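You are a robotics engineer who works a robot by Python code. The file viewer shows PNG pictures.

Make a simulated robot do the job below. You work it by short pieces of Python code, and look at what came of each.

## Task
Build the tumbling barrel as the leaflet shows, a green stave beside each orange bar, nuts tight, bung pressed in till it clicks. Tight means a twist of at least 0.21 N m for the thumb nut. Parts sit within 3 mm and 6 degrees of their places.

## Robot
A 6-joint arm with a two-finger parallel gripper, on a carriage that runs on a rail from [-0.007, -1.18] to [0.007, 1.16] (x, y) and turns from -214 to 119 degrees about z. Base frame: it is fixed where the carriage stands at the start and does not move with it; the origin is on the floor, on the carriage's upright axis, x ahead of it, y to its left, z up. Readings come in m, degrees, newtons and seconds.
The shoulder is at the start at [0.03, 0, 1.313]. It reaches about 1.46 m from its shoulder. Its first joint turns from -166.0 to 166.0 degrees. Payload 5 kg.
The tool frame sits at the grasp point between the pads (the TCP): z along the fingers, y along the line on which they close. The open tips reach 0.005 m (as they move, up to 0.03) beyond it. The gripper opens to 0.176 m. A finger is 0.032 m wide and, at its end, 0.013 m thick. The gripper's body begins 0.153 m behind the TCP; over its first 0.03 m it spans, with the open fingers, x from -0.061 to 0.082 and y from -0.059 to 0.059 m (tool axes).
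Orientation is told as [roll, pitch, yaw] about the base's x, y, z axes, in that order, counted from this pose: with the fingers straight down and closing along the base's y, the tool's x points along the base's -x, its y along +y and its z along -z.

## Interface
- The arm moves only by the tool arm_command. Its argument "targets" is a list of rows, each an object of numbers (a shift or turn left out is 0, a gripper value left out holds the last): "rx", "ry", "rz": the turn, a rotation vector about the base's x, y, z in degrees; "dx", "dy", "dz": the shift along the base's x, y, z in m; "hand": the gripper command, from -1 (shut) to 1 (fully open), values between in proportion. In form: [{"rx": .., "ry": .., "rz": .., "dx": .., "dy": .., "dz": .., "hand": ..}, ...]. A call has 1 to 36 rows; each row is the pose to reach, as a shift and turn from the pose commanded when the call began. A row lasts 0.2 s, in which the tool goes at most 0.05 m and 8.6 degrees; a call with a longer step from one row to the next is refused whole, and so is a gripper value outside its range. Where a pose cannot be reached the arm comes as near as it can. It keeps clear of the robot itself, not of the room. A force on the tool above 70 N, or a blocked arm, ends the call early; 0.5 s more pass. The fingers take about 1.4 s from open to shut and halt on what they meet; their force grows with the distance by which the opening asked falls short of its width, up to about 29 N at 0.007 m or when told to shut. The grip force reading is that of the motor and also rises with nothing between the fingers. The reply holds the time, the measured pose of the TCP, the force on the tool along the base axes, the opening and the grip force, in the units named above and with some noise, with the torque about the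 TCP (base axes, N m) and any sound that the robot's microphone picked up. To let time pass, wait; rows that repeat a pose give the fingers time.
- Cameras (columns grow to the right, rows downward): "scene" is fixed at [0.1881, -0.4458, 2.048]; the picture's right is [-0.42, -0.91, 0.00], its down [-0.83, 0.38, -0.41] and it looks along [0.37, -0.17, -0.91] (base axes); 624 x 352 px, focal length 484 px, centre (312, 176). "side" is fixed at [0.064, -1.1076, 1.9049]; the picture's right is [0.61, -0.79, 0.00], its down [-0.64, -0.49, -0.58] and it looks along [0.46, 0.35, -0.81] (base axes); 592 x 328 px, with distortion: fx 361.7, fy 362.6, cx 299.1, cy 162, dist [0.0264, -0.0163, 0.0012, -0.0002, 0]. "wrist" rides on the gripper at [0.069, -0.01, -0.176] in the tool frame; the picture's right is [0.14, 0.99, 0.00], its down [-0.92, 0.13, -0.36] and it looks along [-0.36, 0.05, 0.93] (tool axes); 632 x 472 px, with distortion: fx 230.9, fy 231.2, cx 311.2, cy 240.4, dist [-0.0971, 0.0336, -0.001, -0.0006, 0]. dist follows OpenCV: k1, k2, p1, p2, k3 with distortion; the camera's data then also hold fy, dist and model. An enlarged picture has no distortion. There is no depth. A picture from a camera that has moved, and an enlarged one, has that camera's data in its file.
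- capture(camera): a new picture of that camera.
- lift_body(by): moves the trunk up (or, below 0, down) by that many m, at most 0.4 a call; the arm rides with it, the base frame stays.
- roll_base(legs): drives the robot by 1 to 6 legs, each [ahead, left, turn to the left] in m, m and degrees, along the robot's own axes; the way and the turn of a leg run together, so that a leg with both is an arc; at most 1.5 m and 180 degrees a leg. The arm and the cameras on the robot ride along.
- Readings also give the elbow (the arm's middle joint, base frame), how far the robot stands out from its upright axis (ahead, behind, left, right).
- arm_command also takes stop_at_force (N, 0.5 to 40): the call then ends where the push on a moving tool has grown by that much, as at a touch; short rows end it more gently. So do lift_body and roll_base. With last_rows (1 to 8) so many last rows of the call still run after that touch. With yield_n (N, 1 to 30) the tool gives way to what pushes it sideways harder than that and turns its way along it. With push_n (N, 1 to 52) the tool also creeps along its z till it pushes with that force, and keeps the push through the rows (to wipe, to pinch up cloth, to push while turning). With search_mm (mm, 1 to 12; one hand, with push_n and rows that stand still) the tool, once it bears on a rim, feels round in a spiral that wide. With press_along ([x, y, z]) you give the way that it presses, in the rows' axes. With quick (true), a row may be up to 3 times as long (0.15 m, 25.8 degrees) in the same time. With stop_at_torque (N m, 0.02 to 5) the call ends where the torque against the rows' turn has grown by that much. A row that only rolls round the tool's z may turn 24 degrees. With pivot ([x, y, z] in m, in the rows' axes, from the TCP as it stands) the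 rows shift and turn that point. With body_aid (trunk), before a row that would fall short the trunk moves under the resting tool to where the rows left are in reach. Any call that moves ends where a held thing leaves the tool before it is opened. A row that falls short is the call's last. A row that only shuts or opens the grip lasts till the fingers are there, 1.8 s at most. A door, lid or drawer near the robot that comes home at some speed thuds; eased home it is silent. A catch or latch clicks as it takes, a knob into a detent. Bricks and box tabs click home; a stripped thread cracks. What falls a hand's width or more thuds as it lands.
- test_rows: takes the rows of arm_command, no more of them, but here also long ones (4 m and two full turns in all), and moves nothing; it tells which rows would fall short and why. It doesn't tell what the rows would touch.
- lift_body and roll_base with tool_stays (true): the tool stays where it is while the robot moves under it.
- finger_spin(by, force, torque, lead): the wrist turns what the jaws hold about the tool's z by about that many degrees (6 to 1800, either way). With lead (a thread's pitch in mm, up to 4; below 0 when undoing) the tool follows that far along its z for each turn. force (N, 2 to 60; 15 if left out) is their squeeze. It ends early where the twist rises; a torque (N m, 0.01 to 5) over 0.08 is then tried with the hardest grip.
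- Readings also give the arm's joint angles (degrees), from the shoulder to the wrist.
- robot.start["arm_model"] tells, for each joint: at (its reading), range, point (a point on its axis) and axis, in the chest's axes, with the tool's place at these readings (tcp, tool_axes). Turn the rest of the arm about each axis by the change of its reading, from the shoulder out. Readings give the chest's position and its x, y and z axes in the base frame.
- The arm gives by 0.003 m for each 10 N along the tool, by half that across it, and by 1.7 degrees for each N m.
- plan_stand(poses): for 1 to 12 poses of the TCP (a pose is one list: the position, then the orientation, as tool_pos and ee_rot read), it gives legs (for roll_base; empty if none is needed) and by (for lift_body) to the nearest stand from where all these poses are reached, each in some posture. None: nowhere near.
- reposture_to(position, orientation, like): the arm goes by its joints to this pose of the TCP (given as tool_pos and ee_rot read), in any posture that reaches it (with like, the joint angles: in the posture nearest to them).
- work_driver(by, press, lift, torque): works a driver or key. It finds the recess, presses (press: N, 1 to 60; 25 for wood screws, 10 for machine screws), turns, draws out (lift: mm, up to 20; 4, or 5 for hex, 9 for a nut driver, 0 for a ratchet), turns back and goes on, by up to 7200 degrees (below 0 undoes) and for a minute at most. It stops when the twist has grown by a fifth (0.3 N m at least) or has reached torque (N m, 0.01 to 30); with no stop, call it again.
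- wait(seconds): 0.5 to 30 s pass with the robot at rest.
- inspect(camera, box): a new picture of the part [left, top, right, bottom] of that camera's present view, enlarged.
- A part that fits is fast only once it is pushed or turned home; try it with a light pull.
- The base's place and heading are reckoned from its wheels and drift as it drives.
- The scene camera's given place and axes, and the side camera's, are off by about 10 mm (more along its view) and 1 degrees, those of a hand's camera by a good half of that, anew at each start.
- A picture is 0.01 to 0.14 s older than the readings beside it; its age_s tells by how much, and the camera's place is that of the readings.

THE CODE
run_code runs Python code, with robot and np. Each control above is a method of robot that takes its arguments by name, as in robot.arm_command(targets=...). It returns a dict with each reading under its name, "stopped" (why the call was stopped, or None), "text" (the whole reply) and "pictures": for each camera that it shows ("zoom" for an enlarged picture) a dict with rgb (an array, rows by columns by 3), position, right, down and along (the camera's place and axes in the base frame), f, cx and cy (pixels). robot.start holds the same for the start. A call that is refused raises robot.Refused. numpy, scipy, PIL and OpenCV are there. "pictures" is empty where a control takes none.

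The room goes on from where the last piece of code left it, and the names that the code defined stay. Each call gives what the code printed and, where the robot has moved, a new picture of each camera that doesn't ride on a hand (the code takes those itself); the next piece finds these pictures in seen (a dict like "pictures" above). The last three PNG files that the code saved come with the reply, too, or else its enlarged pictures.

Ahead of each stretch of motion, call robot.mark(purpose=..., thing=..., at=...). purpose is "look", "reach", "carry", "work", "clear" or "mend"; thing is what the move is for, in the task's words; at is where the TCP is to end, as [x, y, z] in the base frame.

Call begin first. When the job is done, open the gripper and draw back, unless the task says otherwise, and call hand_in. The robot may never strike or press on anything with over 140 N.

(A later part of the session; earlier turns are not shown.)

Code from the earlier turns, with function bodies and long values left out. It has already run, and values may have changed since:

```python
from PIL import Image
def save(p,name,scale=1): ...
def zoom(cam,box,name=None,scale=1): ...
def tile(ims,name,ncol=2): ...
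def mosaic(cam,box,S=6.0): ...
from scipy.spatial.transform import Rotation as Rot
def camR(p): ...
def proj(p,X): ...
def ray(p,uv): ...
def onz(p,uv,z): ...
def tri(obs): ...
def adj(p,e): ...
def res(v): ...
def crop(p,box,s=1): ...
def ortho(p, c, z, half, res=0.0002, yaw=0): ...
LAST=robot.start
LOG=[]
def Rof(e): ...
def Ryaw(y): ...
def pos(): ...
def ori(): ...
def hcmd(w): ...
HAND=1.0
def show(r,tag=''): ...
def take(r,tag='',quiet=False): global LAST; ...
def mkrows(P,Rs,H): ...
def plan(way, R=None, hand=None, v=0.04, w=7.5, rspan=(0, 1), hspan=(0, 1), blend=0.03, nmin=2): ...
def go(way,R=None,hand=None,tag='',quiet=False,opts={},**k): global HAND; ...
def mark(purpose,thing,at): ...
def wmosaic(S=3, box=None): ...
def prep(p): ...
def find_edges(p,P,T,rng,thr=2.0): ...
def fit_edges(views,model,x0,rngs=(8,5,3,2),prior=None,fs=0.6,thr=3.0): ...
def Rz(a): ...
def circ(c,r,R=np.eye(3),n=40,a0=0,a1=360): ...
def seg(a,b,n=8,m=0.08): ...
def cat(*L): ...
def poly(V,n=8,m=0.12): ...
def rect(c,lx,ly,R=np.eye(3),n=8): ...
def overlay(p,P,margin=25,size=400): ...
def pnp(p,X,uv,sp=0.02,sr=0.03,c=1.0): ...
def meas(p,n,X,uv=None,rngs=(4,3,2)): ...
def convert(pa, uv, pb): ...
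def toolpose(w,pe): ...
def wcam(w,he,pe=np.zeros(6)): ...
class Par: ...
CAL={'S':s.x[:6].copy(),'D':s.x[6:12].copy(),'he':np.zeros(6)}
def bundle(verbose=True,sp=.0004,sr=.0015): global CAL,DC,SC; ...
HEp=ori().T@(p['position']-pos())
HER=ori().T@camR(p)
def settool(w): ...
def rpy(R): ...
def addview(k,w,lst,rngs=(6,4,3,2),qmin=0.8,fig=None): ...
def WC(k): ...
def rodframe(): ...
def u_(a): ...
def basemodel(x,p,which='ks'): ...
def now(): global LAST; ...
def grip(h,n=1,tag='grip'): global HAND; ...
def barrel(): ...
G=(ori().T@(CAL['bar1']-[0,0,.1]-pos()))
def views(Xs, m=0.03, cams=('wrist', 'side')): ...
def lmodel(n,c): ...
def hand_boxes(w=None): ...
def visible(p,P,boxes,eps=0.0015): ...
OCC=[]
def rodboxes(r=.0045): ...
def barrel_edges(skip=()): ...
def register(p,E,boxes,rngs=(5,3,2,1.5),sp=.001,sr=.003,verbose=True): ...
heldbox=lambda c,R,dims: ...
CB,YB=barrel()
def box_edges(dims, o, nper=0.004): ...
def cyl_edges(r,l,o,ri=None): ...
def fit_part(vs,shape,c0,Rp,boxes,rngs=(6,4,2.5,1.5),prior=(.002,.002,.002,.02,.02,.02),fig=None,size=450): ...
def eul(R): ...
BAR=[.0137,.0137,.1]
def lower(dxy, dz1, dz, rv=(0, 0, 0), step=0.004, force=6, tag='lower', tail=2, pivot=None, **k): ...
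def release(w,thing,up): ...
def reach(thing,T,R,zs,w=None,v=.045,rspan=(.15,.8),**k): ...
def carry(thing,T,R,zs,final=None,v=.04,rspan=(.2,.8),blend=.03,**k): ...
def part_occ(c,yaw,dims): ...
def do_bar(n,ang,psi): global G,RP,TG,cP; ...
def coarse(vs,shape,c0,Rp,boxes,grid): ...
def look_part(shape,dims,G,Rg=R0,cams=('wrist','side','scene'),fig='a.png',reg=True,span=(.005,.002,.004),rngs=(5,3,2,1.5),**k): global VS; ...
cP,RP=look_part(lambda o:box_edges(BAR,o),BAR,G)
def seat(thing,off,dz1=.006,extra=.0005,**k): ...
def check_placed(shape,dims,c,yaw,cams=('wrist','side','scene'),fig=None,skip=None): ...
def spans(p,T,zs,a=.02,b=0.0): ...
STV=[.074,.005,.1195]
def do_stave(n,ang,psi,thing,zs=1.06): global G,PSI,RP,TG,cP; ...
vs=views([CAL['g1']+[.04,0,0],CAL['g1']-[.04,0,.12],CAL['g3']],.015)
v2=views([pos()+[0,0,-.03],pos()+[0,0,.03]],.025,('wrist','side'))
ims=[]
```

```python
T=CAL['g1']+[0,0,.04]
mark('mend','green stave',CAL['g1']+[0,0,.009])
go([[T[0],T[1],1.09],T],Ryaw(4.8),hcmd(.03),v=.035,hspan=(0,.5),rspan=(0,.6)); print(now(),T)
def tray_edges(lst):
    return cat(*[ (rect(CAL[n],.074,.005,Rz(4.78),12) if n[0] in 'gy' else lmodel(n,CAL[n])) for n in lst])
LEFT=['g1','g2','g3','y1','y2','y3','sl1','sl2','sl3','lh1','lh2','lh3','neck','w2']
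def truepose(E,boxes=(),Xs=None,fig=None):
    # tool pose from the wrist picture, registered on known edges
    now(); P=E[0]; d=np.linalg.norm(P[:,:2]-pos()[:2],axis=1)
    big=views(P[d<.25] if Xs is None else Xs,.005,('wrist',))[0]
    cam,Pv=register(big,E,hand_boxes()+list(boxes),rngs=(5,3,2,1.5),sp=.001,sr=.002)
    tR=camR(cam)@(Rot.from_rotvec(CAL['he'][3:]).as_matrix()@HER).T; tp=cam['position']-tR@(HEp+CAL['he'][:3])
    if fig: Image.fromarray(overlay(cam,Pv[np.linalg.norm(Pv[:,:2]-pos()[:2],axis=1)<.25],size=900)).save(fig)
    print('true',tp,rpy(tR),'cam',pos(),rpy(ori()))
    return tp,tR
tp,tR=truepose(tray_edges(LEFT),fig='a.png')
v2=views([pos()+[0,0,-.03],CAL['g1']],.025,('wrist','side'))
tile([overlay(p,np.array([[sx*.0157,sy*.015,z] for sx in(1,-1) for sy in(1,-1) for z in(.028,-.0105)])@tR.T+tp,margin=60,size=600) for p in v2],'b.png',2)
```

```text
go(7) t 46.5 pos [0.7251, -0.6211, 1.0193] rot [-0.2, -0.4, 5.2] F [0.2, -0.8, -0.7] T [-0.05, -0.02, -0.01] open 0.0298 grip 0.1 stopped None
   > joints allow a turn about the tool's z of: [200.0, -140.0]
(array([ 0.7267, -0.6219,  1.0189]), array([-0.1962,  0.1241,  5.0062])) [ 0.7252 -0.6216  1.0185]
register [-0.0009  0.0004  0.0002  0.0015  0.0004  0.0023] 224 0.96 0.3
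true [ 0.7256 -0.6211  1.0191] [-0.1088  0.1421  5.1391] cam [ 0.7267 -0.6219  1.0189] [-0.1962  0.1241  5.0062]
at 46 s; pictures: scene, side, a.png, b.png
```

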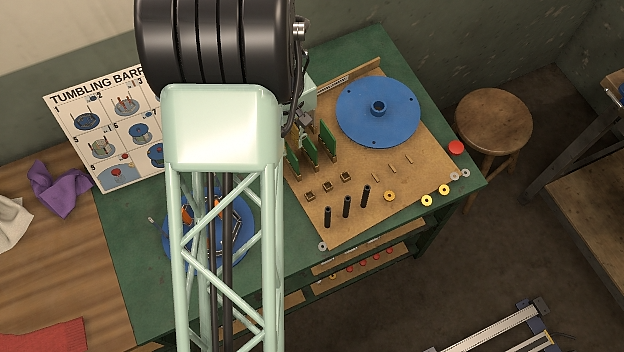

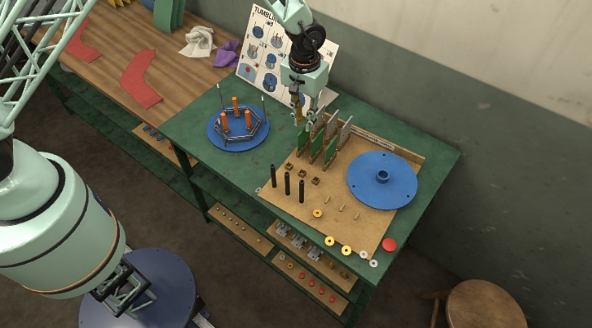

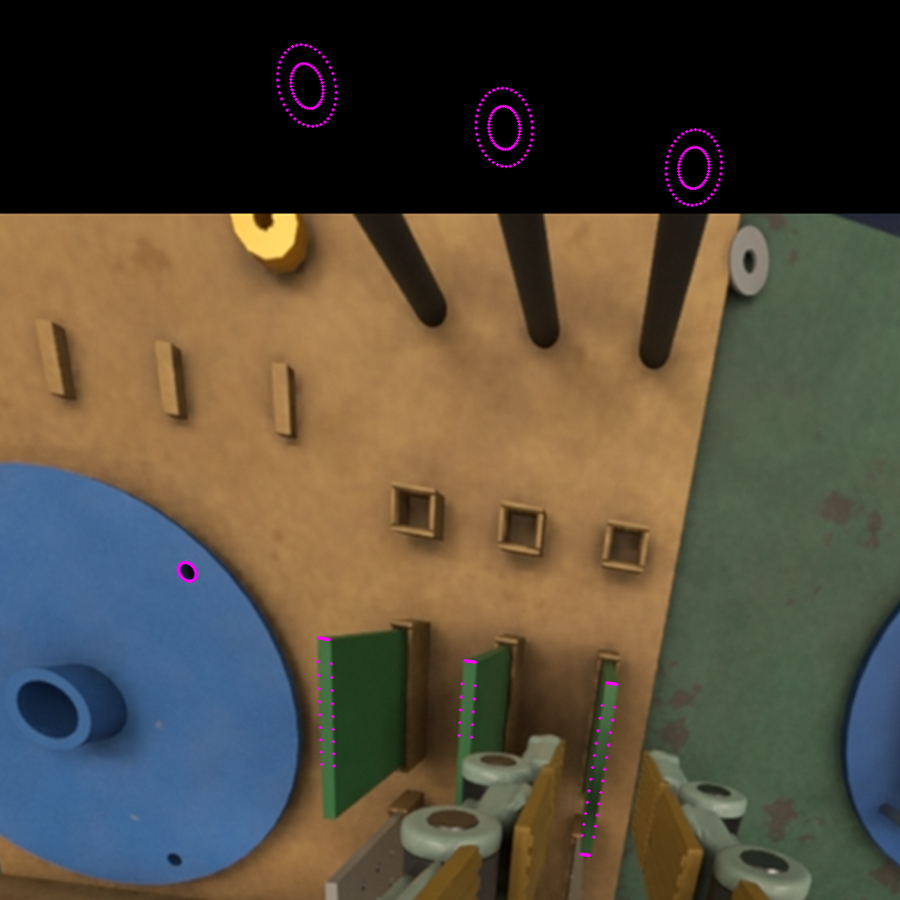

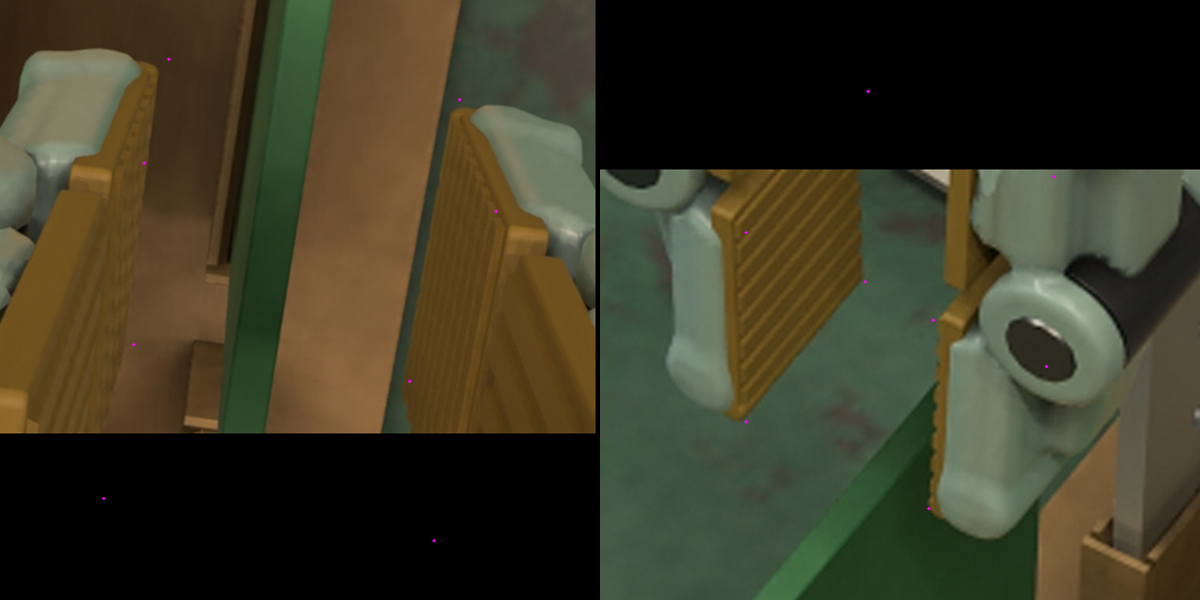

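```python
READ=None
def take(r,tag='',quiet=False):
    global LAST,READ
    if 'tool_pos' in r: LAST=r; READ=r; LOG.append({k:v for k,v in r.items() if k!='pictures'})
    if not quiet: show(r,tag)
    return r
READ=LOG[-1]
def show(r,tag=''):
    print(tag,'t',r.get('t'),'pos',r.get('tool_pos'),'rot',r.get('ee_rot'),'F',r.get('force'),'T',r.get('wrist_torque'),'open',r.get('opening'),'grip',r.get('finger_force'))
    known=('t:','tool_pos','ee_rot','force:','wrist_torque','opening','finger_force','joint angles','elbow','trunk travel','robot x','stands out','chest','joints allow')
    for l in r['text'].split('\n'):
        if not l.startswith(known): print('   >',l)
def now():
    global LAST
    w=robot.capture(camera='wrist')['pictures']['wrist']; settool(w)
    L=dict(LAST); L['tool_pos']=((w['tp']+np.array(READ['tool_pos']))/2).tolist(); L['ee_rot']=rpy(w['tR']).tolist(); LAST=L
    return pos(),rpy(w['tR'])
def rel(rows,tag='rel',**k):
    global HAND
    out=[]
    for r in rows:
        d=dict(dx=float(r[0]),dy=float(r[1]),dz=float(r[2]))
        if len(r)>=6: d.update(rx=float(r[3]),ry=float(r[4]),rz=float(r[5]))
        if len(r) in(4,7): d['hand']=float(r[-1]); HAND=d['hand']
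        out.append(d)
    r=take(robot.arm_command(targets=out,**k),tag); now(); return r
d=CAL['g1']+[0,0,.009]-tp; rz=4.8-rpy(tR)[2]
mark('mend','green stave',tp+d)
rel([np.r_[d*[.6,.6,.3],0,0,rz*.6],np.r_[d*[1,1,.7],0,0,rz],np.r_[d*[1,1,.93],0,0,rz],np.r_[d,0,0,rz]])
grip(-1); now()
v2=views([pos()+[0,0,-.03],pos()],.025,('wrist','side')); ims=[v['rgb'] for v in v2]
mark('carry','green stave',CB+.075*u_(YB)+[0,0,.129])
rel([[0,0,.003],[0,0,.007],[0,0,.012]],stop_at_force=12)
v2=views([pos()+[0,0,-.03],pos()],.025,('wrist','side')); ims+=[v['rgb'] for v in v2]; tile(ims,'a.png',2)
```

```text
rel t 47.6 pos [0.7253, -0.6208, 0.988] rot [-0.2, -0.4, 5.2] F [0.4, 0.0, 0.2] T [0.04, 0.04, 0.0] open 0.0298 grip 0.0
grip t 48.3 pos [0.7256, -0.6206, 0.9885] rot [-0.2, -0.3, 4.7] F [-0.5, -0.1, 0.0] T [-0.02, 0.0, 0.0] open 0.005 grip 26.3
   > mean force: [-0.17, -0.26, 0.1]
rel t 49.4 pos [0.7241, -0.6207, 0.9999] rot [-0.3, -0.3, 4.7] F [-1.2, 1.1, -3.3] T [0.0, -0.04, 0.0] open 0.005 grip 26.4
at 49 s; pictures: scene, side, a.png
```

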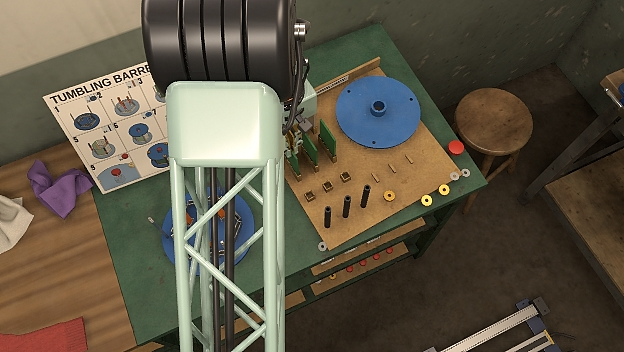

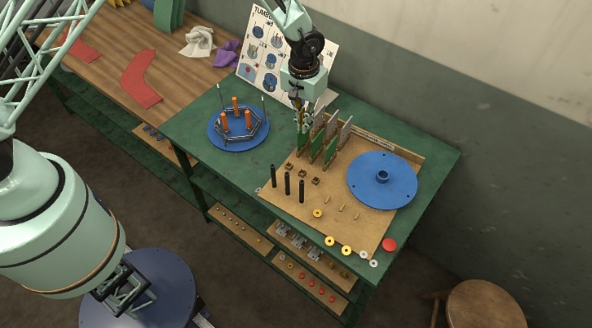

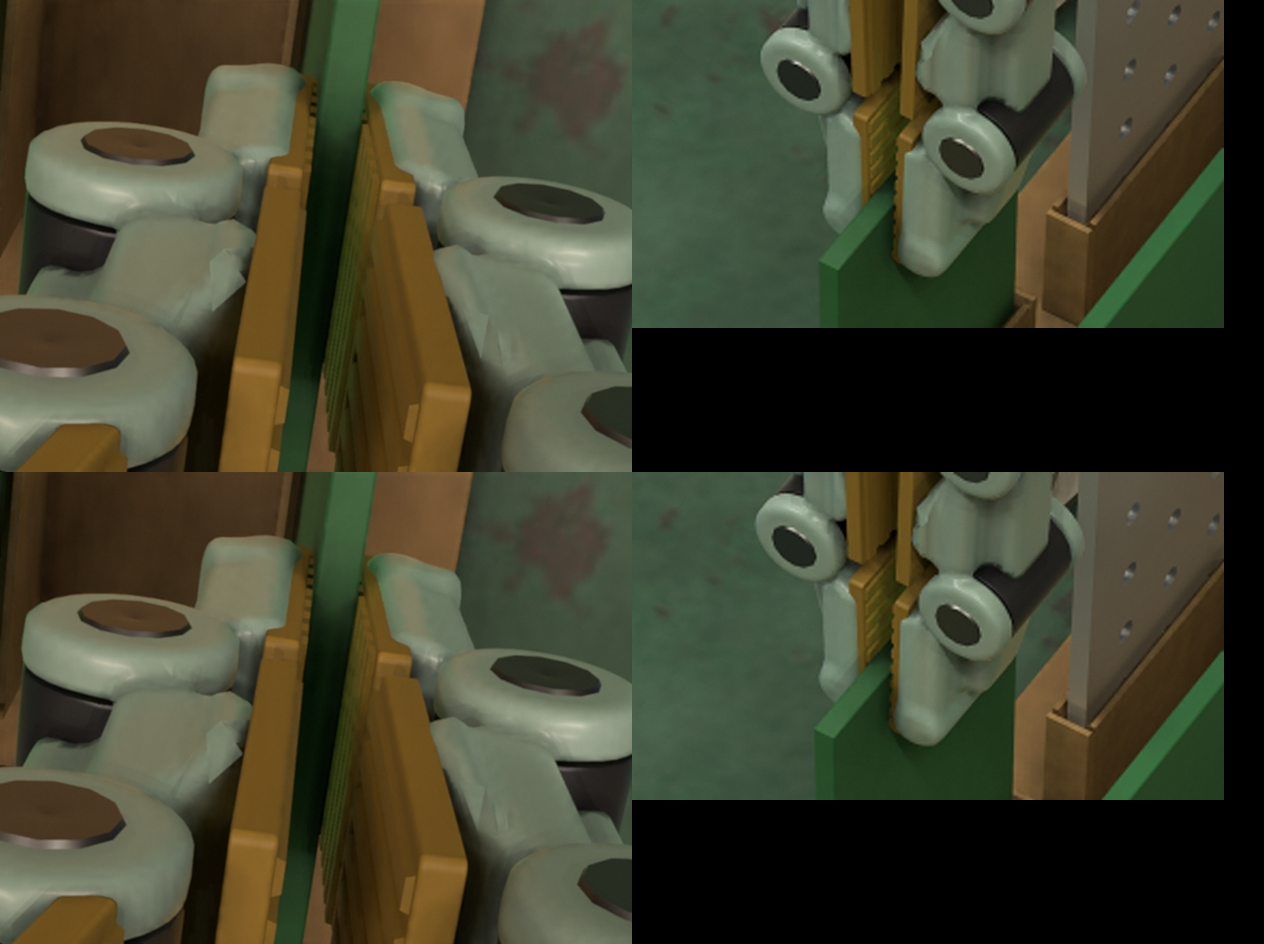

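```python
rel([[0,0,z] for z in np.arange(1,8)*.005],stop_at_force=12)
v2=views([pos()+[0,0,-.14],pos()],.04,('wrist','side')); tile([v['rgb'] for v in v2],'a.png',2)
G=np.array([0,0,.1295]); cP,RP=look_part(lambda o:box_edges(STV,o),STV,G,cams=('wrist','side'),size=600,reg=False,fig='b.png')
```

```text
rel t 51.2 pos [0.7247, -0.6226, 1.0349] rot [-0.3, -0.3, 4.7] F [-0.1, -0.1, -3.0] T [-0.03, -0.03, 0.01] open 0.005 grip 26.6
part foot [ 0.72   -0.6257  0.9132] pred [ 0.725  -0.6224  0.9054] tilt/yaw [-0.5823  0.0504  4.9839] [(0.64, 0.5), (0.93, 0.26)] in tool [ 0.0053 -0.0029  0.1217]
at 51 s; pictures: scene, side, a.png, b.png
```

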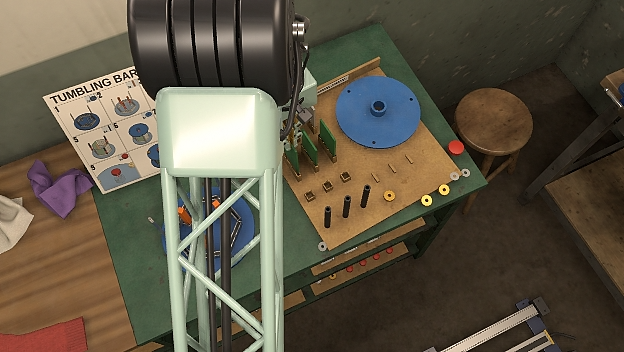

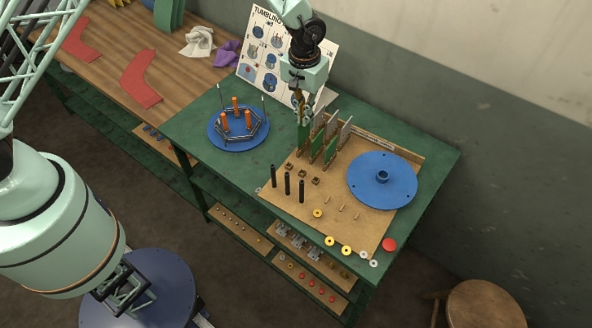

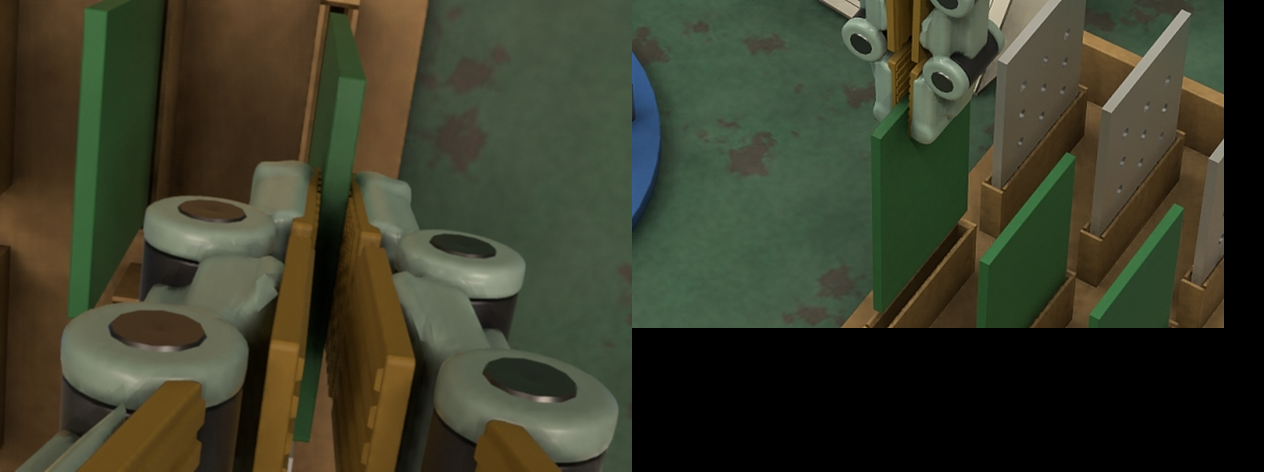

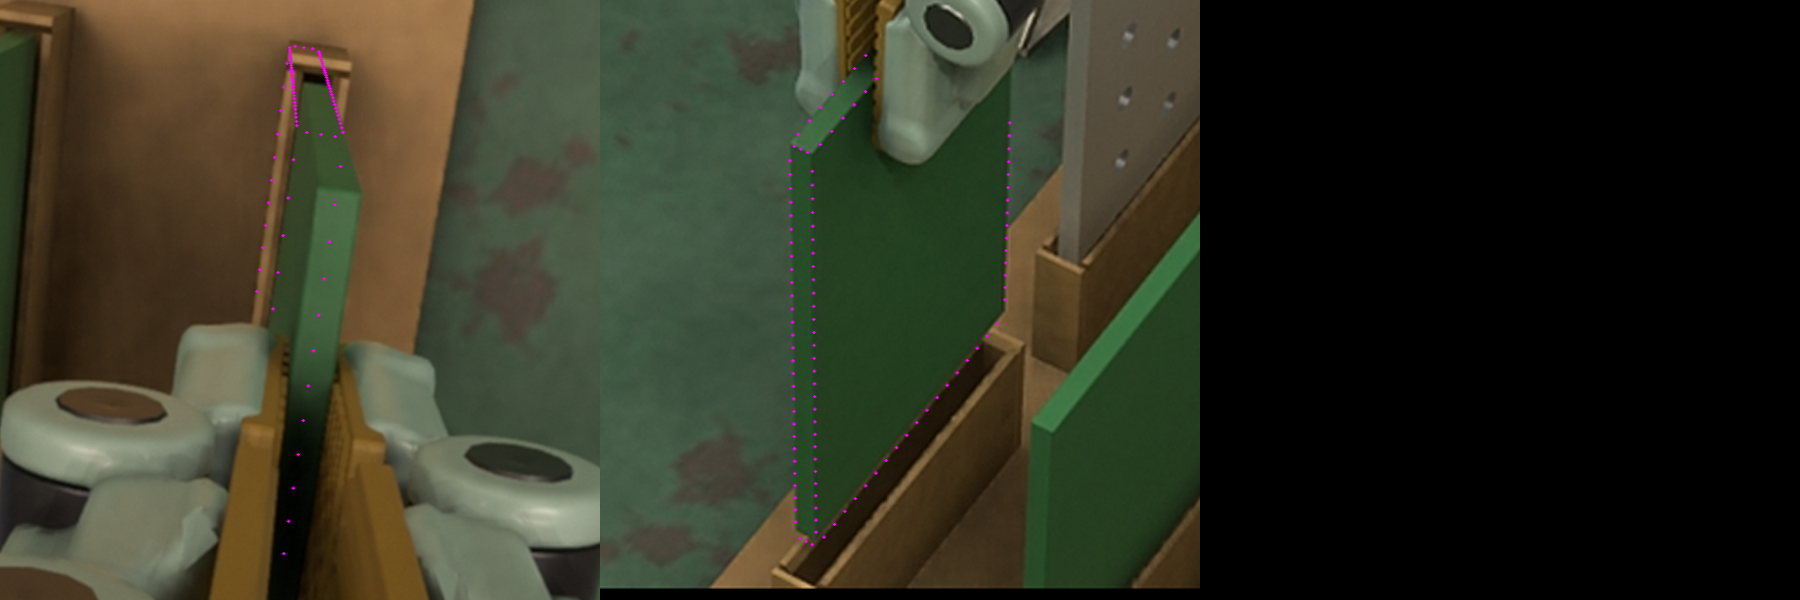

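```python
TG=CB+.075*u_(YB); PSI=YB-90; Rt=Ryaw(PSI); T=TG+[0,0,.031]-Rt@G
carry('green stave',T,Rt,1.165,T-[0,0,.031],rspan=spans(pos(),T,1.165,.02,-.01),v=.035)
if READ['opening']>.003:
    cP,RP=look_part(lambda o:box_edges(STV,o),STV,G,size=600,span=(.0028,.0021,.0021)); print('off',cP-TG,'yaw off',eul(RP)[2]-PSI)
```

```text
go(20) t 55.6 pos [0.7169, -0.3005, 1.021] rot [-0.1, -0.4, -43.4] F [0.0, 0.1, -3.3] T [0.02, 0.07, -0.07] open 0.005 grip 26.9
  at (array([ 0.7168, -0.2998,  1.0206]), array([ -0.1994,  -0.0342, -43.4586])) want [ 0.7157 -0.3003  1.0215]
register [ 0.0003 -0.0015  0.0003 -0.0005 -0.0014 -0.0002] 297 1.0 0.24
part foot [ 0.7172 -0.3015  0.8921] pred [ 0.7166 -0.3001  0.8911] tilt/yaw [ -0.3927  -0.1939 -43.5458] [(0.87, 0.26), (0.98, 0.24), (0.9, 0.33)] in tool [-0.0014 -0.0005  0.1285]
off [ 0.0015 -0.0012  0.0311] yaw off 0.1571020869612525
at 56 s; pictures: scene, side, a.png
```

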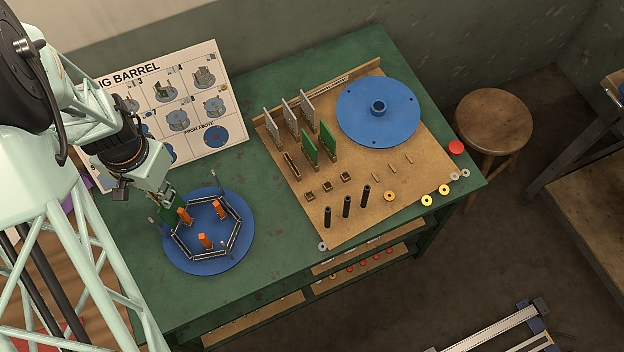

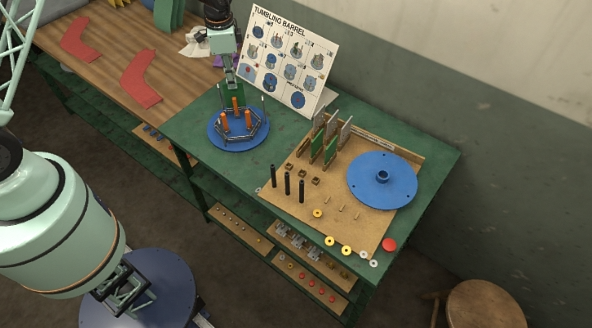

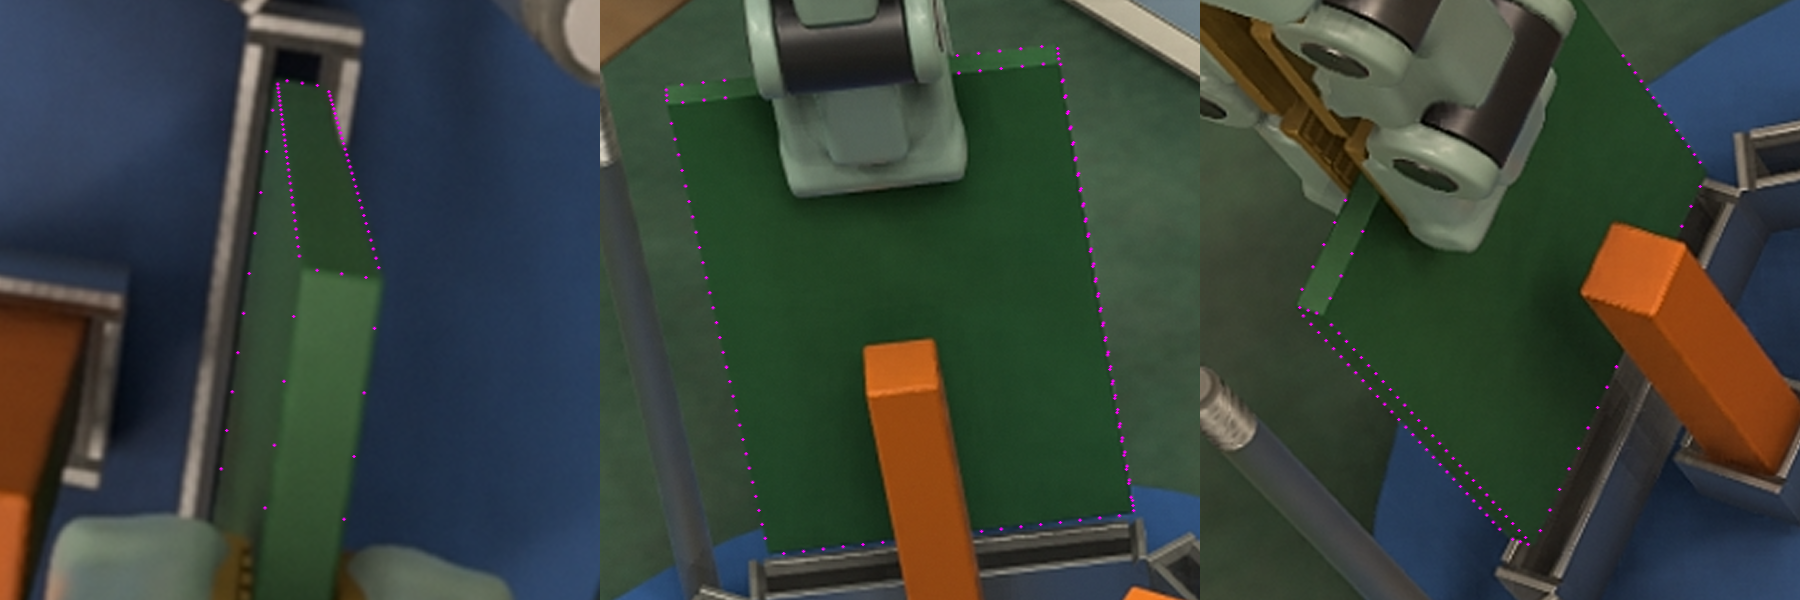

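```python
short=seat('green stave',TG-cP,dz1=.006,extra=.002,force=7)
check_placed(lambda o:box_edges(STV,o),STV,TG,PSI,fig='a.png')
```

```text
lower t 58.0 pos [0.7144, -0.2992, 0.9902] rot [0.0, -0.6, -43.4] F [0.5, -1.0, -0.4] T [-0.02, -0.1, -0.01] open 0.005 grip 26.3
  went down 0.0303 of 0.0311 [ 0.7147 -0.2992  0.9903]
placed: foot off [-0.0004 -0.0002 -0.0003] top z 0.9803 angles [-0.4431 -0.6841  0.3546] [(0.77, 0.36), (0.98, 0.23), (0.69, 0.34)]
at 58 s; pictures: scene, side, a.png
```

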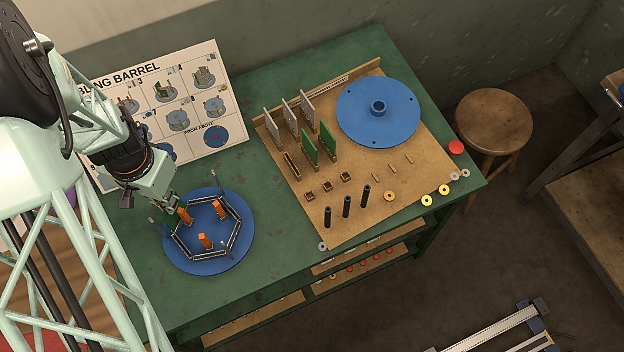

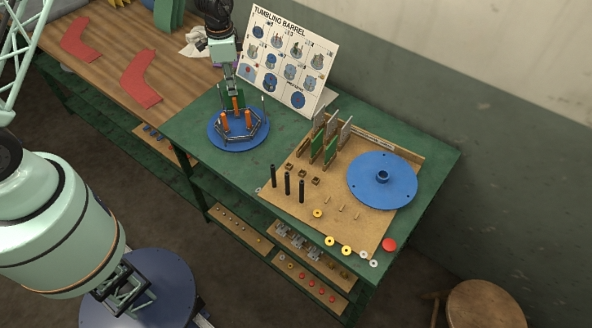

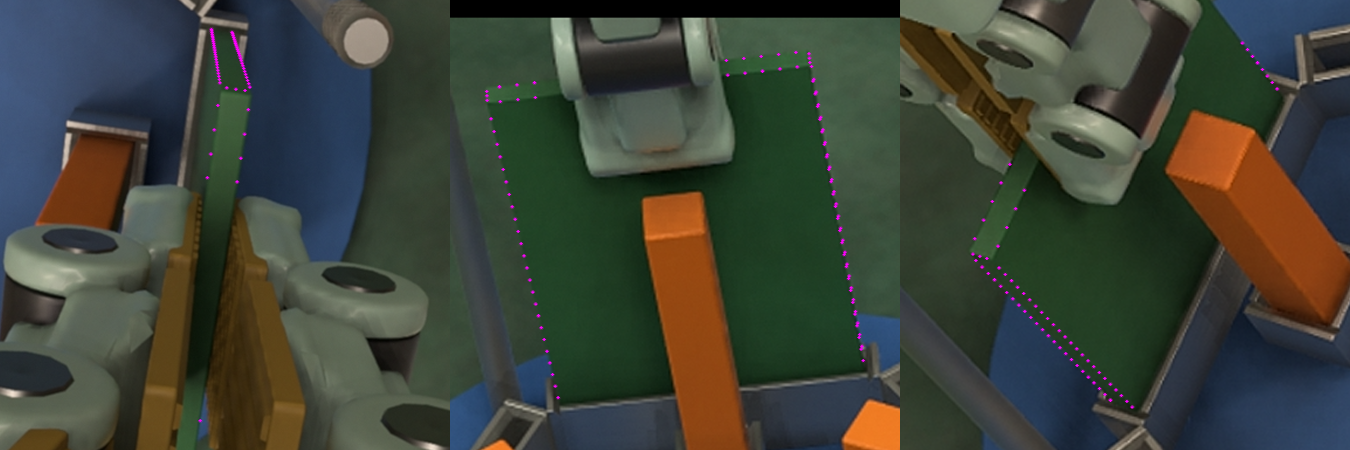

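```python
def fetch_stave(n,thing,zs=1.06,depth=.009):
    global G
    T=CAL[n]+[0,0,.04]; F=CAL[n]+[0,0,depth]
    mark('reach',thing,F); p=pos()
    go([[p[0],p[1],zs],[T[0],T[1],zs],T],Ryaw(4.8),hcmd(.03),rspan=spans(p,T,zs,-.0,-.01),hspan=(.25,.7),v=.045); 
    tp,tR=truepose(tray_edges(LEFT))
    d=F-tp; rv=np.degrees(Rot.from_matrix(Ryaw(4.8)@tR.T).as_rotvec())*[.5,.5,1]
    assert np.linalg.norm(d[:2])<.005
    rel([np.r_[d*[.6,.6,.3],rv*.6],np.r_[d*[1,1,.7],rv],np.r_[d*[1,1,.93],rv],np.r_[d,rv]])
    grip(-1); now(); LEFT.remove(n)
    assert READ['opening']>.003
    G=np.array([0,0,STV[2]+depth+.0005])
def carry_stave(ang,psi,thing):
    global cP,RP,TG,PSI
    TG=CB+.075*u_(ang); PSI=psi; Rt=Ryaw(psi); T=TG+[0,0,.031]-Rt@G
    mark('carry',thing,T-[0,0,.031])
    r=rel([[0,0,z] for z in(.003,.007,.012,.017,.022,.027,.032,.037,.042)],stop_at_force=12,tag='draw')
    assert not r['stopped'] and r['opening']>.003
    carry(thing,T,Rt,1.165,T-[0,0,.031],rspan=spans(pos(),T,1.165,.02,-.01),v=.04)
    assert READ['opening']>.003
    cP,RP=look_part(lambda o:box_edges(STV,o),STV,G,size=500,span=(.0028,.0021,.0021)); print('off',cP-TG,'yaw off',eul(RP)[2]-psi)
LEFT.remove('g1')
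release(.016,'green stave',.07); part_occ(TG,PSI,STV)
fetch_stave('g2','green stave'); carry_stave(YB+120,YB+30,'green stave')
```

```text
open t 58.5 pos [0.7149, -0.2994, 0.9892] rot [0.0, -0.5, -43.4] F [0.0, 0.2, 0.4] T [-0.01, 0.0, 0.0] open 0.016 grip 0.0
   > mean force: [0.91, -0.65, 0.48]
go(14) t 61.8 pos [0.7288, -0.6755, 1.0169] rot [-0.2, -0.3, 5.2] F [-0.2, 0.3, -1.0] T [0.01, 0.0, 0.01] open 0.0302 grip 0.1
register [-0.0004 -0.0006 -0.0004 -0.0008  0.      0.0008] 255 0.98 0.35
true [ 0.7285 -0.6759  1.0169] [-0.0871  0.1738  5.0413] cam [ 0.7288 -0.6754  1.0171] [-0.0436  0.1698  4.9949]
rel t 62.9 pos [0.7307, -0.675, 0.9887] rot [-0.1, -0.2, 4.7] F [0.4, 0.6, 1.1] T [0.0, -0.02, 0.0] open 0.0302 grip 0.0
grip t 63.6 pos [0.7306, -0.675, 0.9886] rot [-0.1, -0.2, 4.6] F [0.0, 0.8, -0.5] T [0.02, 0.01, -0.02] open 0.0049 grip 26.5
   > mean force: [-0.12, -0.06, 0.19]
draw t 65.8 pos [0.7309, -0.6768, 1.0311] rot [-0.2, -0.2, 4.7] F [-0.1, 0.1, -2.8] T [-0.02, -0.03, -0.01] open 0.0049 grip 26.9
go(20) t 70.3 pos [0.5906, -0.3375, 1.0197] rot [0.0, -0.6, 76.5] F [0.4, 0.1, -2.9] T [0.01, -0.01, -0.03] open 0.0049 grip 26.1
  at (array([ 0.5904, -0.3367,  1.0198]), array([-0.0118, -0.1331, 76.3738])) want [ 0.591  -0.3368  1.021 ]
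register [ 0.0011 -0.0005  0.     -0.0009 -0.0008  0.0006] 289 1.0 0.25
part foot [ 0.5911 -0.3371  0.8911] pred [ 0.5905 -0.3365  0.8908] tilt/yaw [ 0.0834 -0.2124 76.422 ] [(0.84, 0.26), (0.83, 0.23), (0.99, 0.31)] in tool [ 0.0005 -0.0007  0.1287]
off [ 0.     -0.0004  0.0301] yaw off 0.12485361811407358
at 70 s; pictures: scene, side, a.png
```

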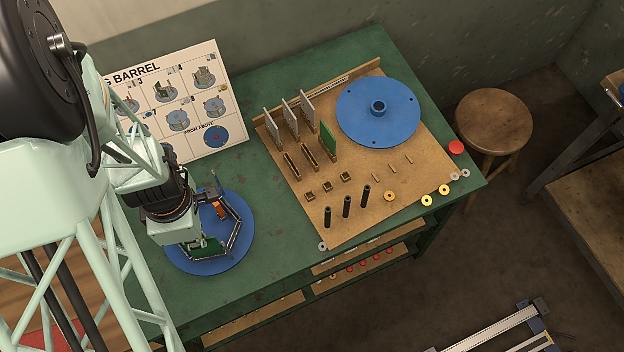

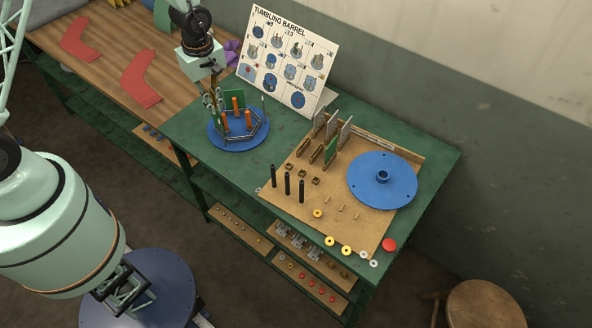

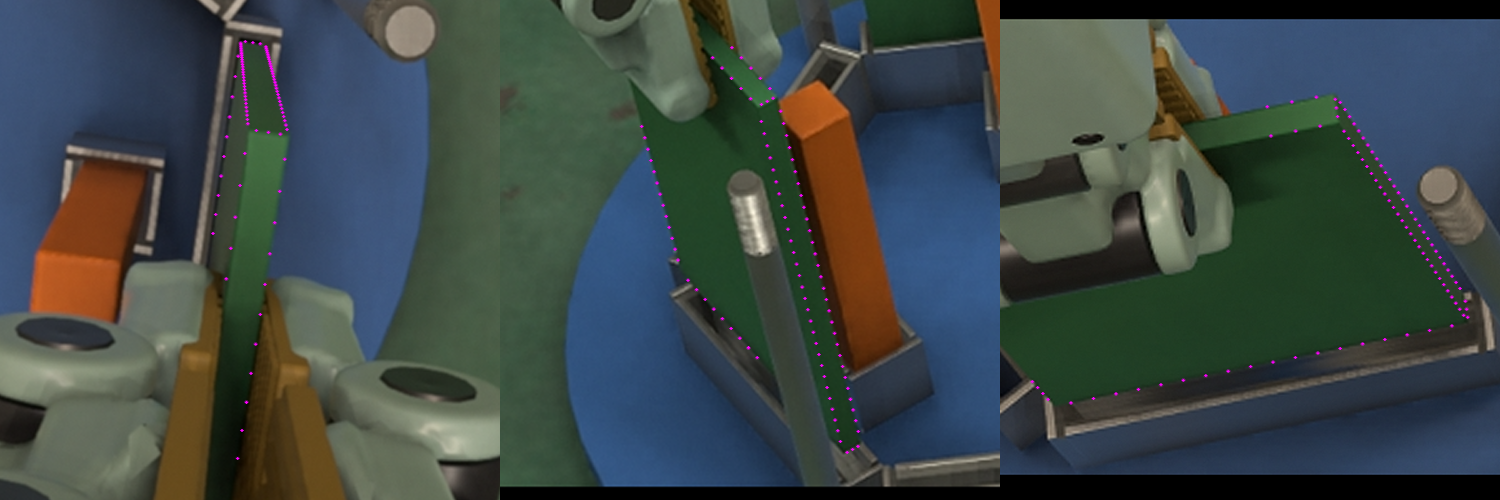

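```python
def seat_stave(thing):
    short=seat(thing,TG-cP,dz1=.006,extra=.002,force=7)
    check_placed(lambda o:box_edges(STV,o),STV,TG,PSI)
    assert short<.003
    release(.016,thing,.07); part_occ(TG,PSI,STV)
seat_stave('green stave')
fetch_stave('g3','green stave'); carry_stave(YB-120,YB-30,'green stave')
```

```text
lower t 73.1 pos [0.5911, -0.3357, 0.9895] rot [0.1, -0.6, 76.5] F [0.4, 0.6, -4.4] T [0.03, 0.03, 0.0] open 0.0049 grip 26.6
   > stopped in row 10: the force on the tool changed by as much as was asked; the commanded pose now lies on the row's line, as far along as the tool got
  went down 0.0302 of 0.0301 [ 0.5909 -0.3354  0.9896]
placed: foot off [ 0.0003 -0.0003  0.0017] top z 0.9823 angles [-0.4881  0.0407  0.1437] [(0.71, 0.41), (0.86, 0.39), (0.98, 0.32)]
open t 73.6 pos [0.5912, -0.3368, 0.9903] rot [0.0, -0.6, 76.6] F [0.1, 0.6, -1.1] T [0.02, -0.03, 0.0] open 0.0158 grip 0.2
   > mean force: [-0.28, -0.23, -1.29]
go(16) t 77.4 pos [0.7329, -0.7309, 1.0196] rot [0.3, -0.3, 4.8] F [0.2, 0.6, 0.7] T [0.01, 0.0, -0.01] open 0.0299 grip 0.1
register [-0.0007 -0.0005 -0.0002 -0.0006  0.0005  0.0004] 315 0.99 0.4
true [ 0.7322 -0.7304  1.0188] [0.2516 0.1107 4.6811] cam [ 0.7329 -0.7304  1.0193] [0.2817 0.0801 4.6607]
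rel t 78.4 pos [0.7345, -0.7311, 0.9873] rot [0.2, -0.3, 4.8] F [-0.3, 0.2, -0.8] T [0.0, 0.02, 0.01] open 0.0299 grip 0.1
grip t 79.4 pos [0.7347, -0.7311, 0.9875] rot [0.0, -0.7, 4.7] F [0.7, 0.3, -0.3] T [-0.01, -0.01, -0.02] open 0.0044 grip 26.6
   > mean force: [0.39, 0.12, -0.19]
draw t 81.6 pos [0.7356, -0.7315, 1.0292] rot [0.1, -0.4, 4.8] F [0.0, 0.4, -2.5] T [0.0, -0.01, 0.02] open 0.0044 grip 26.9
go(18) t 85.6 pos [0.6835, -0.4264, 1.0209] rot [-0.3, -0.4, 17.0] F [-0.8, 0.9, -3.8] T [0.0, -0.02, -0.01] open 0.0044 grip 26.5
  at (array([ 0.6841, -0.4267,  1.0213]), array([-0.2912,  0.0476, 16.8326])) want [ 0.6849 -0.4265  1.021 ]
register [-0.0004  0.0005 -0.0005  0.0005 -0.0004 -0.0005] 210 1.0 0.18
part foot [ 0.6826 -0.4277  0.8934] pred [ 0.6842 -0.4273  0.8923] tilt/yaw [-0.6221  0.432  17.0702] [(0.86, 0.54), (0.83, 0.38), (0.96, 0.24)] in tool [0.0017 0.0001 0.1279]
off [-0.0024 -0.0012  0.0324] yaw off 0.7730305574574317
at 86 s; pictures: scene, side, a.png
```

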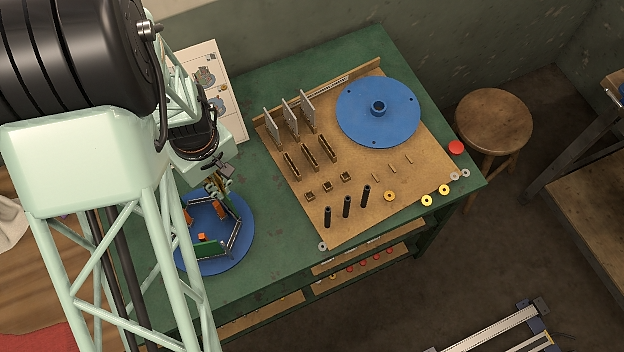

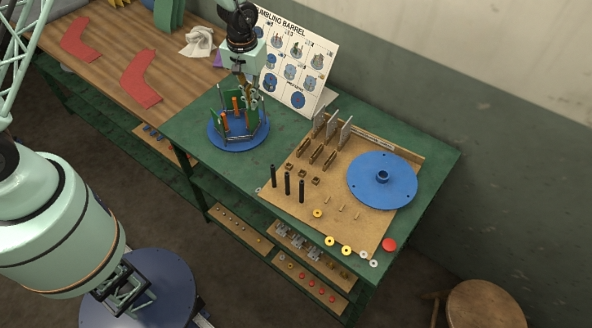

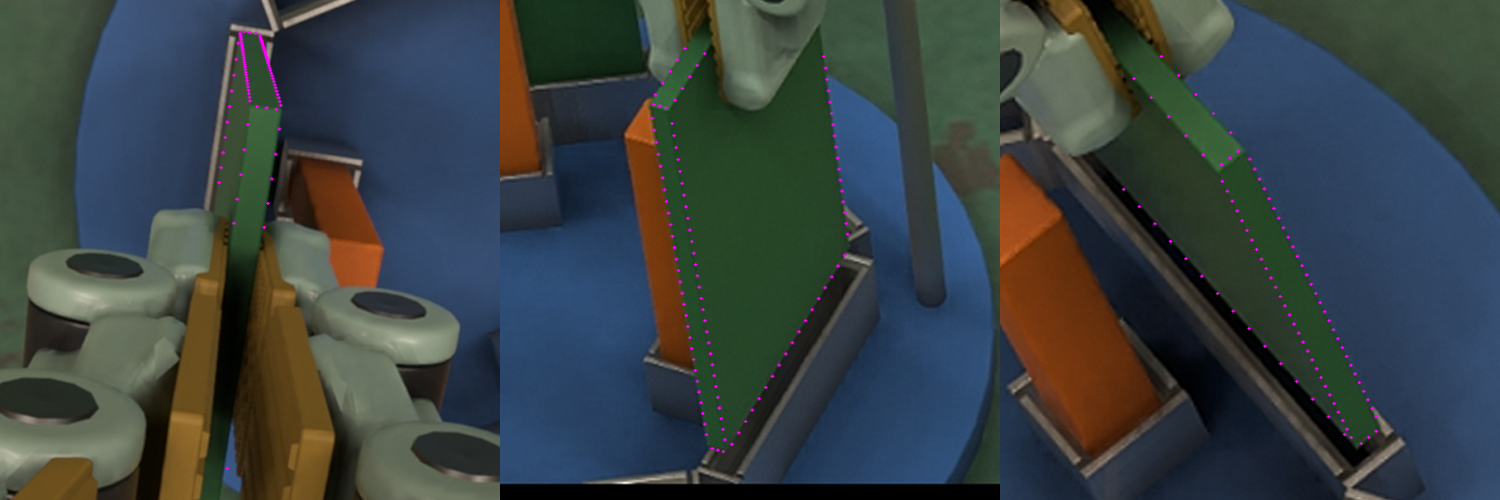

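```python
def seat_stave(thing):
    rv=np.degrees(Rot.from_matrix(Rz(PSI)@RP.T).as_rotvec())*[.6,.6,1]; rv[np.abs(rv)<.2]=0
    short=seat(thing,TG-cP,dz1=.006,extra=.0015,force=7,rv=rv,pivot=cP-pos())
    check_placed(lambda o:box_edges(STV,o),STV,TG,PSI)
    assert short<.0035
    release(.016,thing,.07); part_occ(TG,PSI,STV)
check_placed(lambda o:box_edges(STV,o),STV,CB+.075*u_(YB+120),YB+30)
seat_stave('green stave')
fetch_stave('y1','grey stave',depth=.006); carry_stave(YB+60,YB-30,'grey stave')
```

```text
placed: foot off [ 0.0003 -0.0001 -0.0007] top z 0.9799 angles [0.0218 0.1109 0.0953] [(0.86, 0.14), (0.97, 0.21), (0.6, 0.22)]
lower t 88.4 pos [0.6869, -0.4264, 0.9905] rot [0.0, -0.7, 16.1] F [0.3, -0.8, -2.9] T [0.0, 0.02, -0.02] open 0.0044 grip 26.4
   > stopped in row 10: the force on the tool changed by as much as was asked; the commanded pose now lies on the row's line, as far along as the tool got
  went down 0.0312 of 0.0324 [ 0.6872 -0.4262  0.9901]
placed: foot off [0.0003 0.0002 0.0002] top z 0.9808 angles [-0.1247  0.3469  0.0609] [(0.82, 0.45), (0.72, 0.24), (0.98, 0.18)]
open t 89.3 pos [0.687, -0.4264, 0.9905] rot [0.0, -0.7, 16.1] F [-0.2, 0.4, 0.6] T [-0.01, 0.03, -0.01] open 0.0157 grip 0.1
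   > mean force: [-0.2, -0.07, -0.09]
go(11) t 92.1 pos [0.8298, -0.6128, 1.0182] rot [0.5, -0.2, 4.7] F [0.3, 0.6, 0.1] T [-0.01, -0.05, 0.03] open 0.0301 grip 0.1
register [-0.0006 -0.0005 -0.0011  0.0006  0.0005  0.0024] 98 1.0 0.17
true [ 0.8299 -0.6132  1.0168] [0.4786 0.2783 4.6595] cam [ 0.8302 -0.6129  1.0181] [0.4425 0.2551 4.523 ]
rel t 93.4 pos [0.8292, -0.6124, 0.9851] rot [-0.2, -0.4, 4.8] F [-0.5, 0.5, 0.0] T [-0.01, 0.0, 0.0] open 0.0301 grip 0.1
grip t 94.1 pos [0.8292, -0.6123, 0.9849] rot [-0.2, -0.3, 4.8] F [0.2, 0.1, 0.5] T [0.01, 0.0, 0.04] open 0.0048 grip 26.3
   > mean force: [-0.22, -0.14, 0.18]
draw t 96.4 pos [0.8293, -0.6141, 1.0272] rot [-0.2, -0.3, 4.8] F [0.3, 0.7, -3.8] T [0.0, -0.02, -0.02] open 0.0048 grip 26.2
go(20) t 100.8 pos [0.6415, -0.2818, 1.0187] rot [-0.1, -0.3, 16.9] F [-0.1, 0.5, -2.8] T [0.02, -0.03, 0.03] open 0.0048 grip 25.9
  at (array([ 0.6421, -0.2819,  1.0185]), array([-0.0825,  0.0895, 16.5467])) want [ 0.6429 -0.2825  1.018 ]
register [ 0.0006  0.0002 -0.0004  0.0009  0.0002  0.0012] 198 1.0 0.2
part foot [ 0.6425 -0.2818  0.8924] pred [ 0.6419 -0.2821  0.8925] tilt/yaw [-0.1195  0.0476 16.7687] [(0.73, 0.39), (0.87, 0.22), (0.91, 0.25)] in tool [-0.0006  0.0001  0.126 ]
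off [-0.0004  0.0007  0.0314] yaw off 0.47154473843244205
at 101 s; pictures: scene, side, a.png
```

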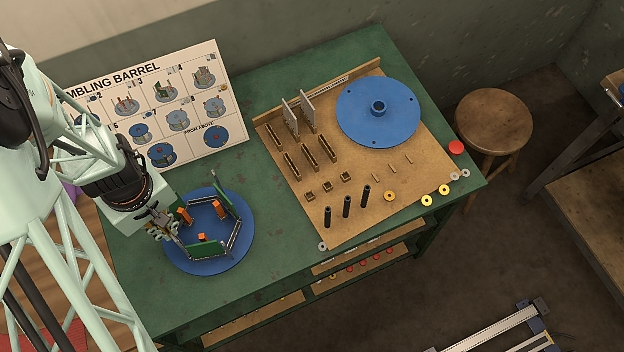

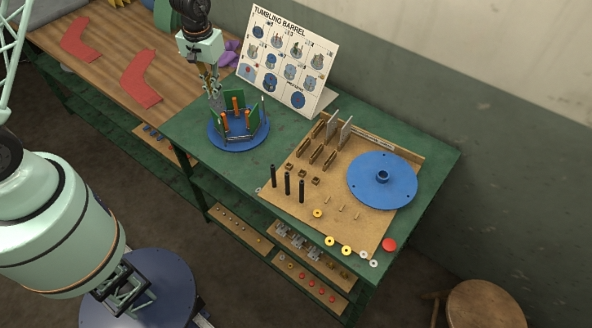

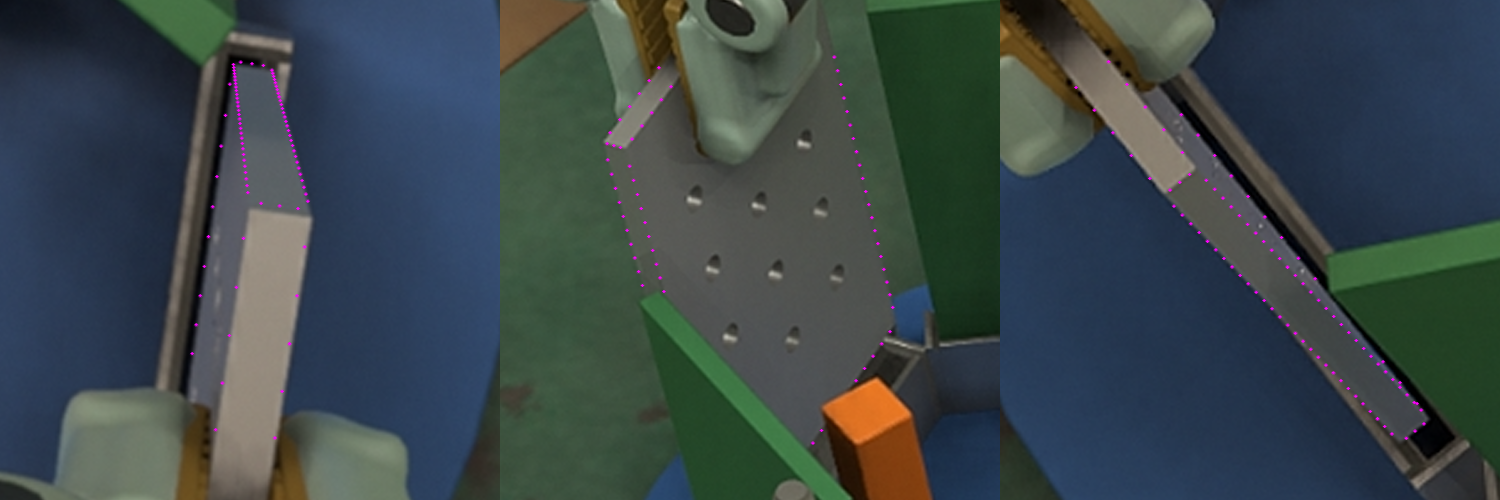

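```python
seat_stave('grey stave')
fetch_stave('y2','grey stave',depth=.006); carry_stave(YB-60,YB+30,'grey stave')
```

```text
lower t 103.7 pos [0.6419, -0.2806, 0.9861] rot [0.0, -0.5, 16.2] F [-0.5, -0.2, -3.2] T [-0.02, -0.04, -0.01] open 0.0048 grip 26.5
   > stopped in row 10: the force on the tool changed by as much as was asked; the commanded pose now lies on the row's line, as far along as the tool got
  went down 0.0324 of 0.0314 [ 0.6429 -0.2811  0.9861]
placed: foot off [0.002  0.0012 0.0001] top z 0.9806 angles [-0.3877 -0.431   0.6068] [(0.8, 0.5), (0.7, 0.43), (0.81, 0.3)]
open t 104.3 pos [0.6432, -0.2823, 0.9866] rot [0.0, -0.5, 16.2] F [0.7, -0.3, -0.3] T [0.01, -0.02, -0.02] open 0.0158 grip 0.0
   > mean force: [-0.17, 0.13, -0.8]
go(15) t 107.7 pos [0.8337, -0.668, 1.0165] rot [0.3, -0.4, 4.7] F [0.3, -0.1, -0.3] T [-0.01, 0.01, -0.02] open 0.0291 grip 0.0
register [-0.0002 -0.0007  0.0002 -0.0009  0.0016  0.0008] 208 1.0 0.3
true [ 0.834  -0.6685  1.0179] [0.2825 0.15   4.5884] cam [ 0.8341 -0.6679  1.0172] [0.326 0.056 4.545]
rel t 108.9 pos [0.8337, -0.6688, 0.985] rot [0.1, -0.4, 4.6] F [-0.2, 0.2, -0.2] T [0.05, 0.0, 0.01] open 0.0291 grip 0.2
grip t 109.6 pos [0.8337, -0.6687, 0.9851] rot [0.1, -0.4, 5.2] F [-0.5, 0.2, 0.0] T [-0.01, 0.0, -0.01] open 0.0045 grip 26.6
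   > mean force: [-0.4, -0.11, 0.26]
draw t 111.9 pos [0.8337, -0.6669, 1.0263] rot [0.2, -0.4, 5.2] F [0.2, -0.5, -3.3] T [0.02, 0.02, 0.0] open 0.0045 grip 26.3
go(21) t 116.6 pos [0.7364, -0.3727, 1.0197] rot [-0.1, -0.4, 76.2] F [0.2, -0.7, -3.8] T [-0.03, -0.03, 0.01] open 0.0045 grip 26.8
  at (array([ 0.7371, -0.372 ,  1.0197]), array([-0.078 ,  0.0156, 75.9922])) want [ 0.7368 -0.3723  1.018 ]
register [-0.0004 -0.0004 -0.0006  0.0001 -0.0001 -0.0003] 205 1.0 0.19
part foot [ 0.7378 -0.3712  0.8932] pred [ 0.7372 -0.3721  0.8937] tilt/yaw [-0.2926  0.0449 76.0466] [(0.88, 0.19), (0.88, 0.15), (1.0, 0.09)] in tool [-0.001  -0.0004  0.1265]
off [0.0011 0.001  0.0322] yaw off -0.25057252885433456
at 117 s; pictures: scene, side, a.png
```

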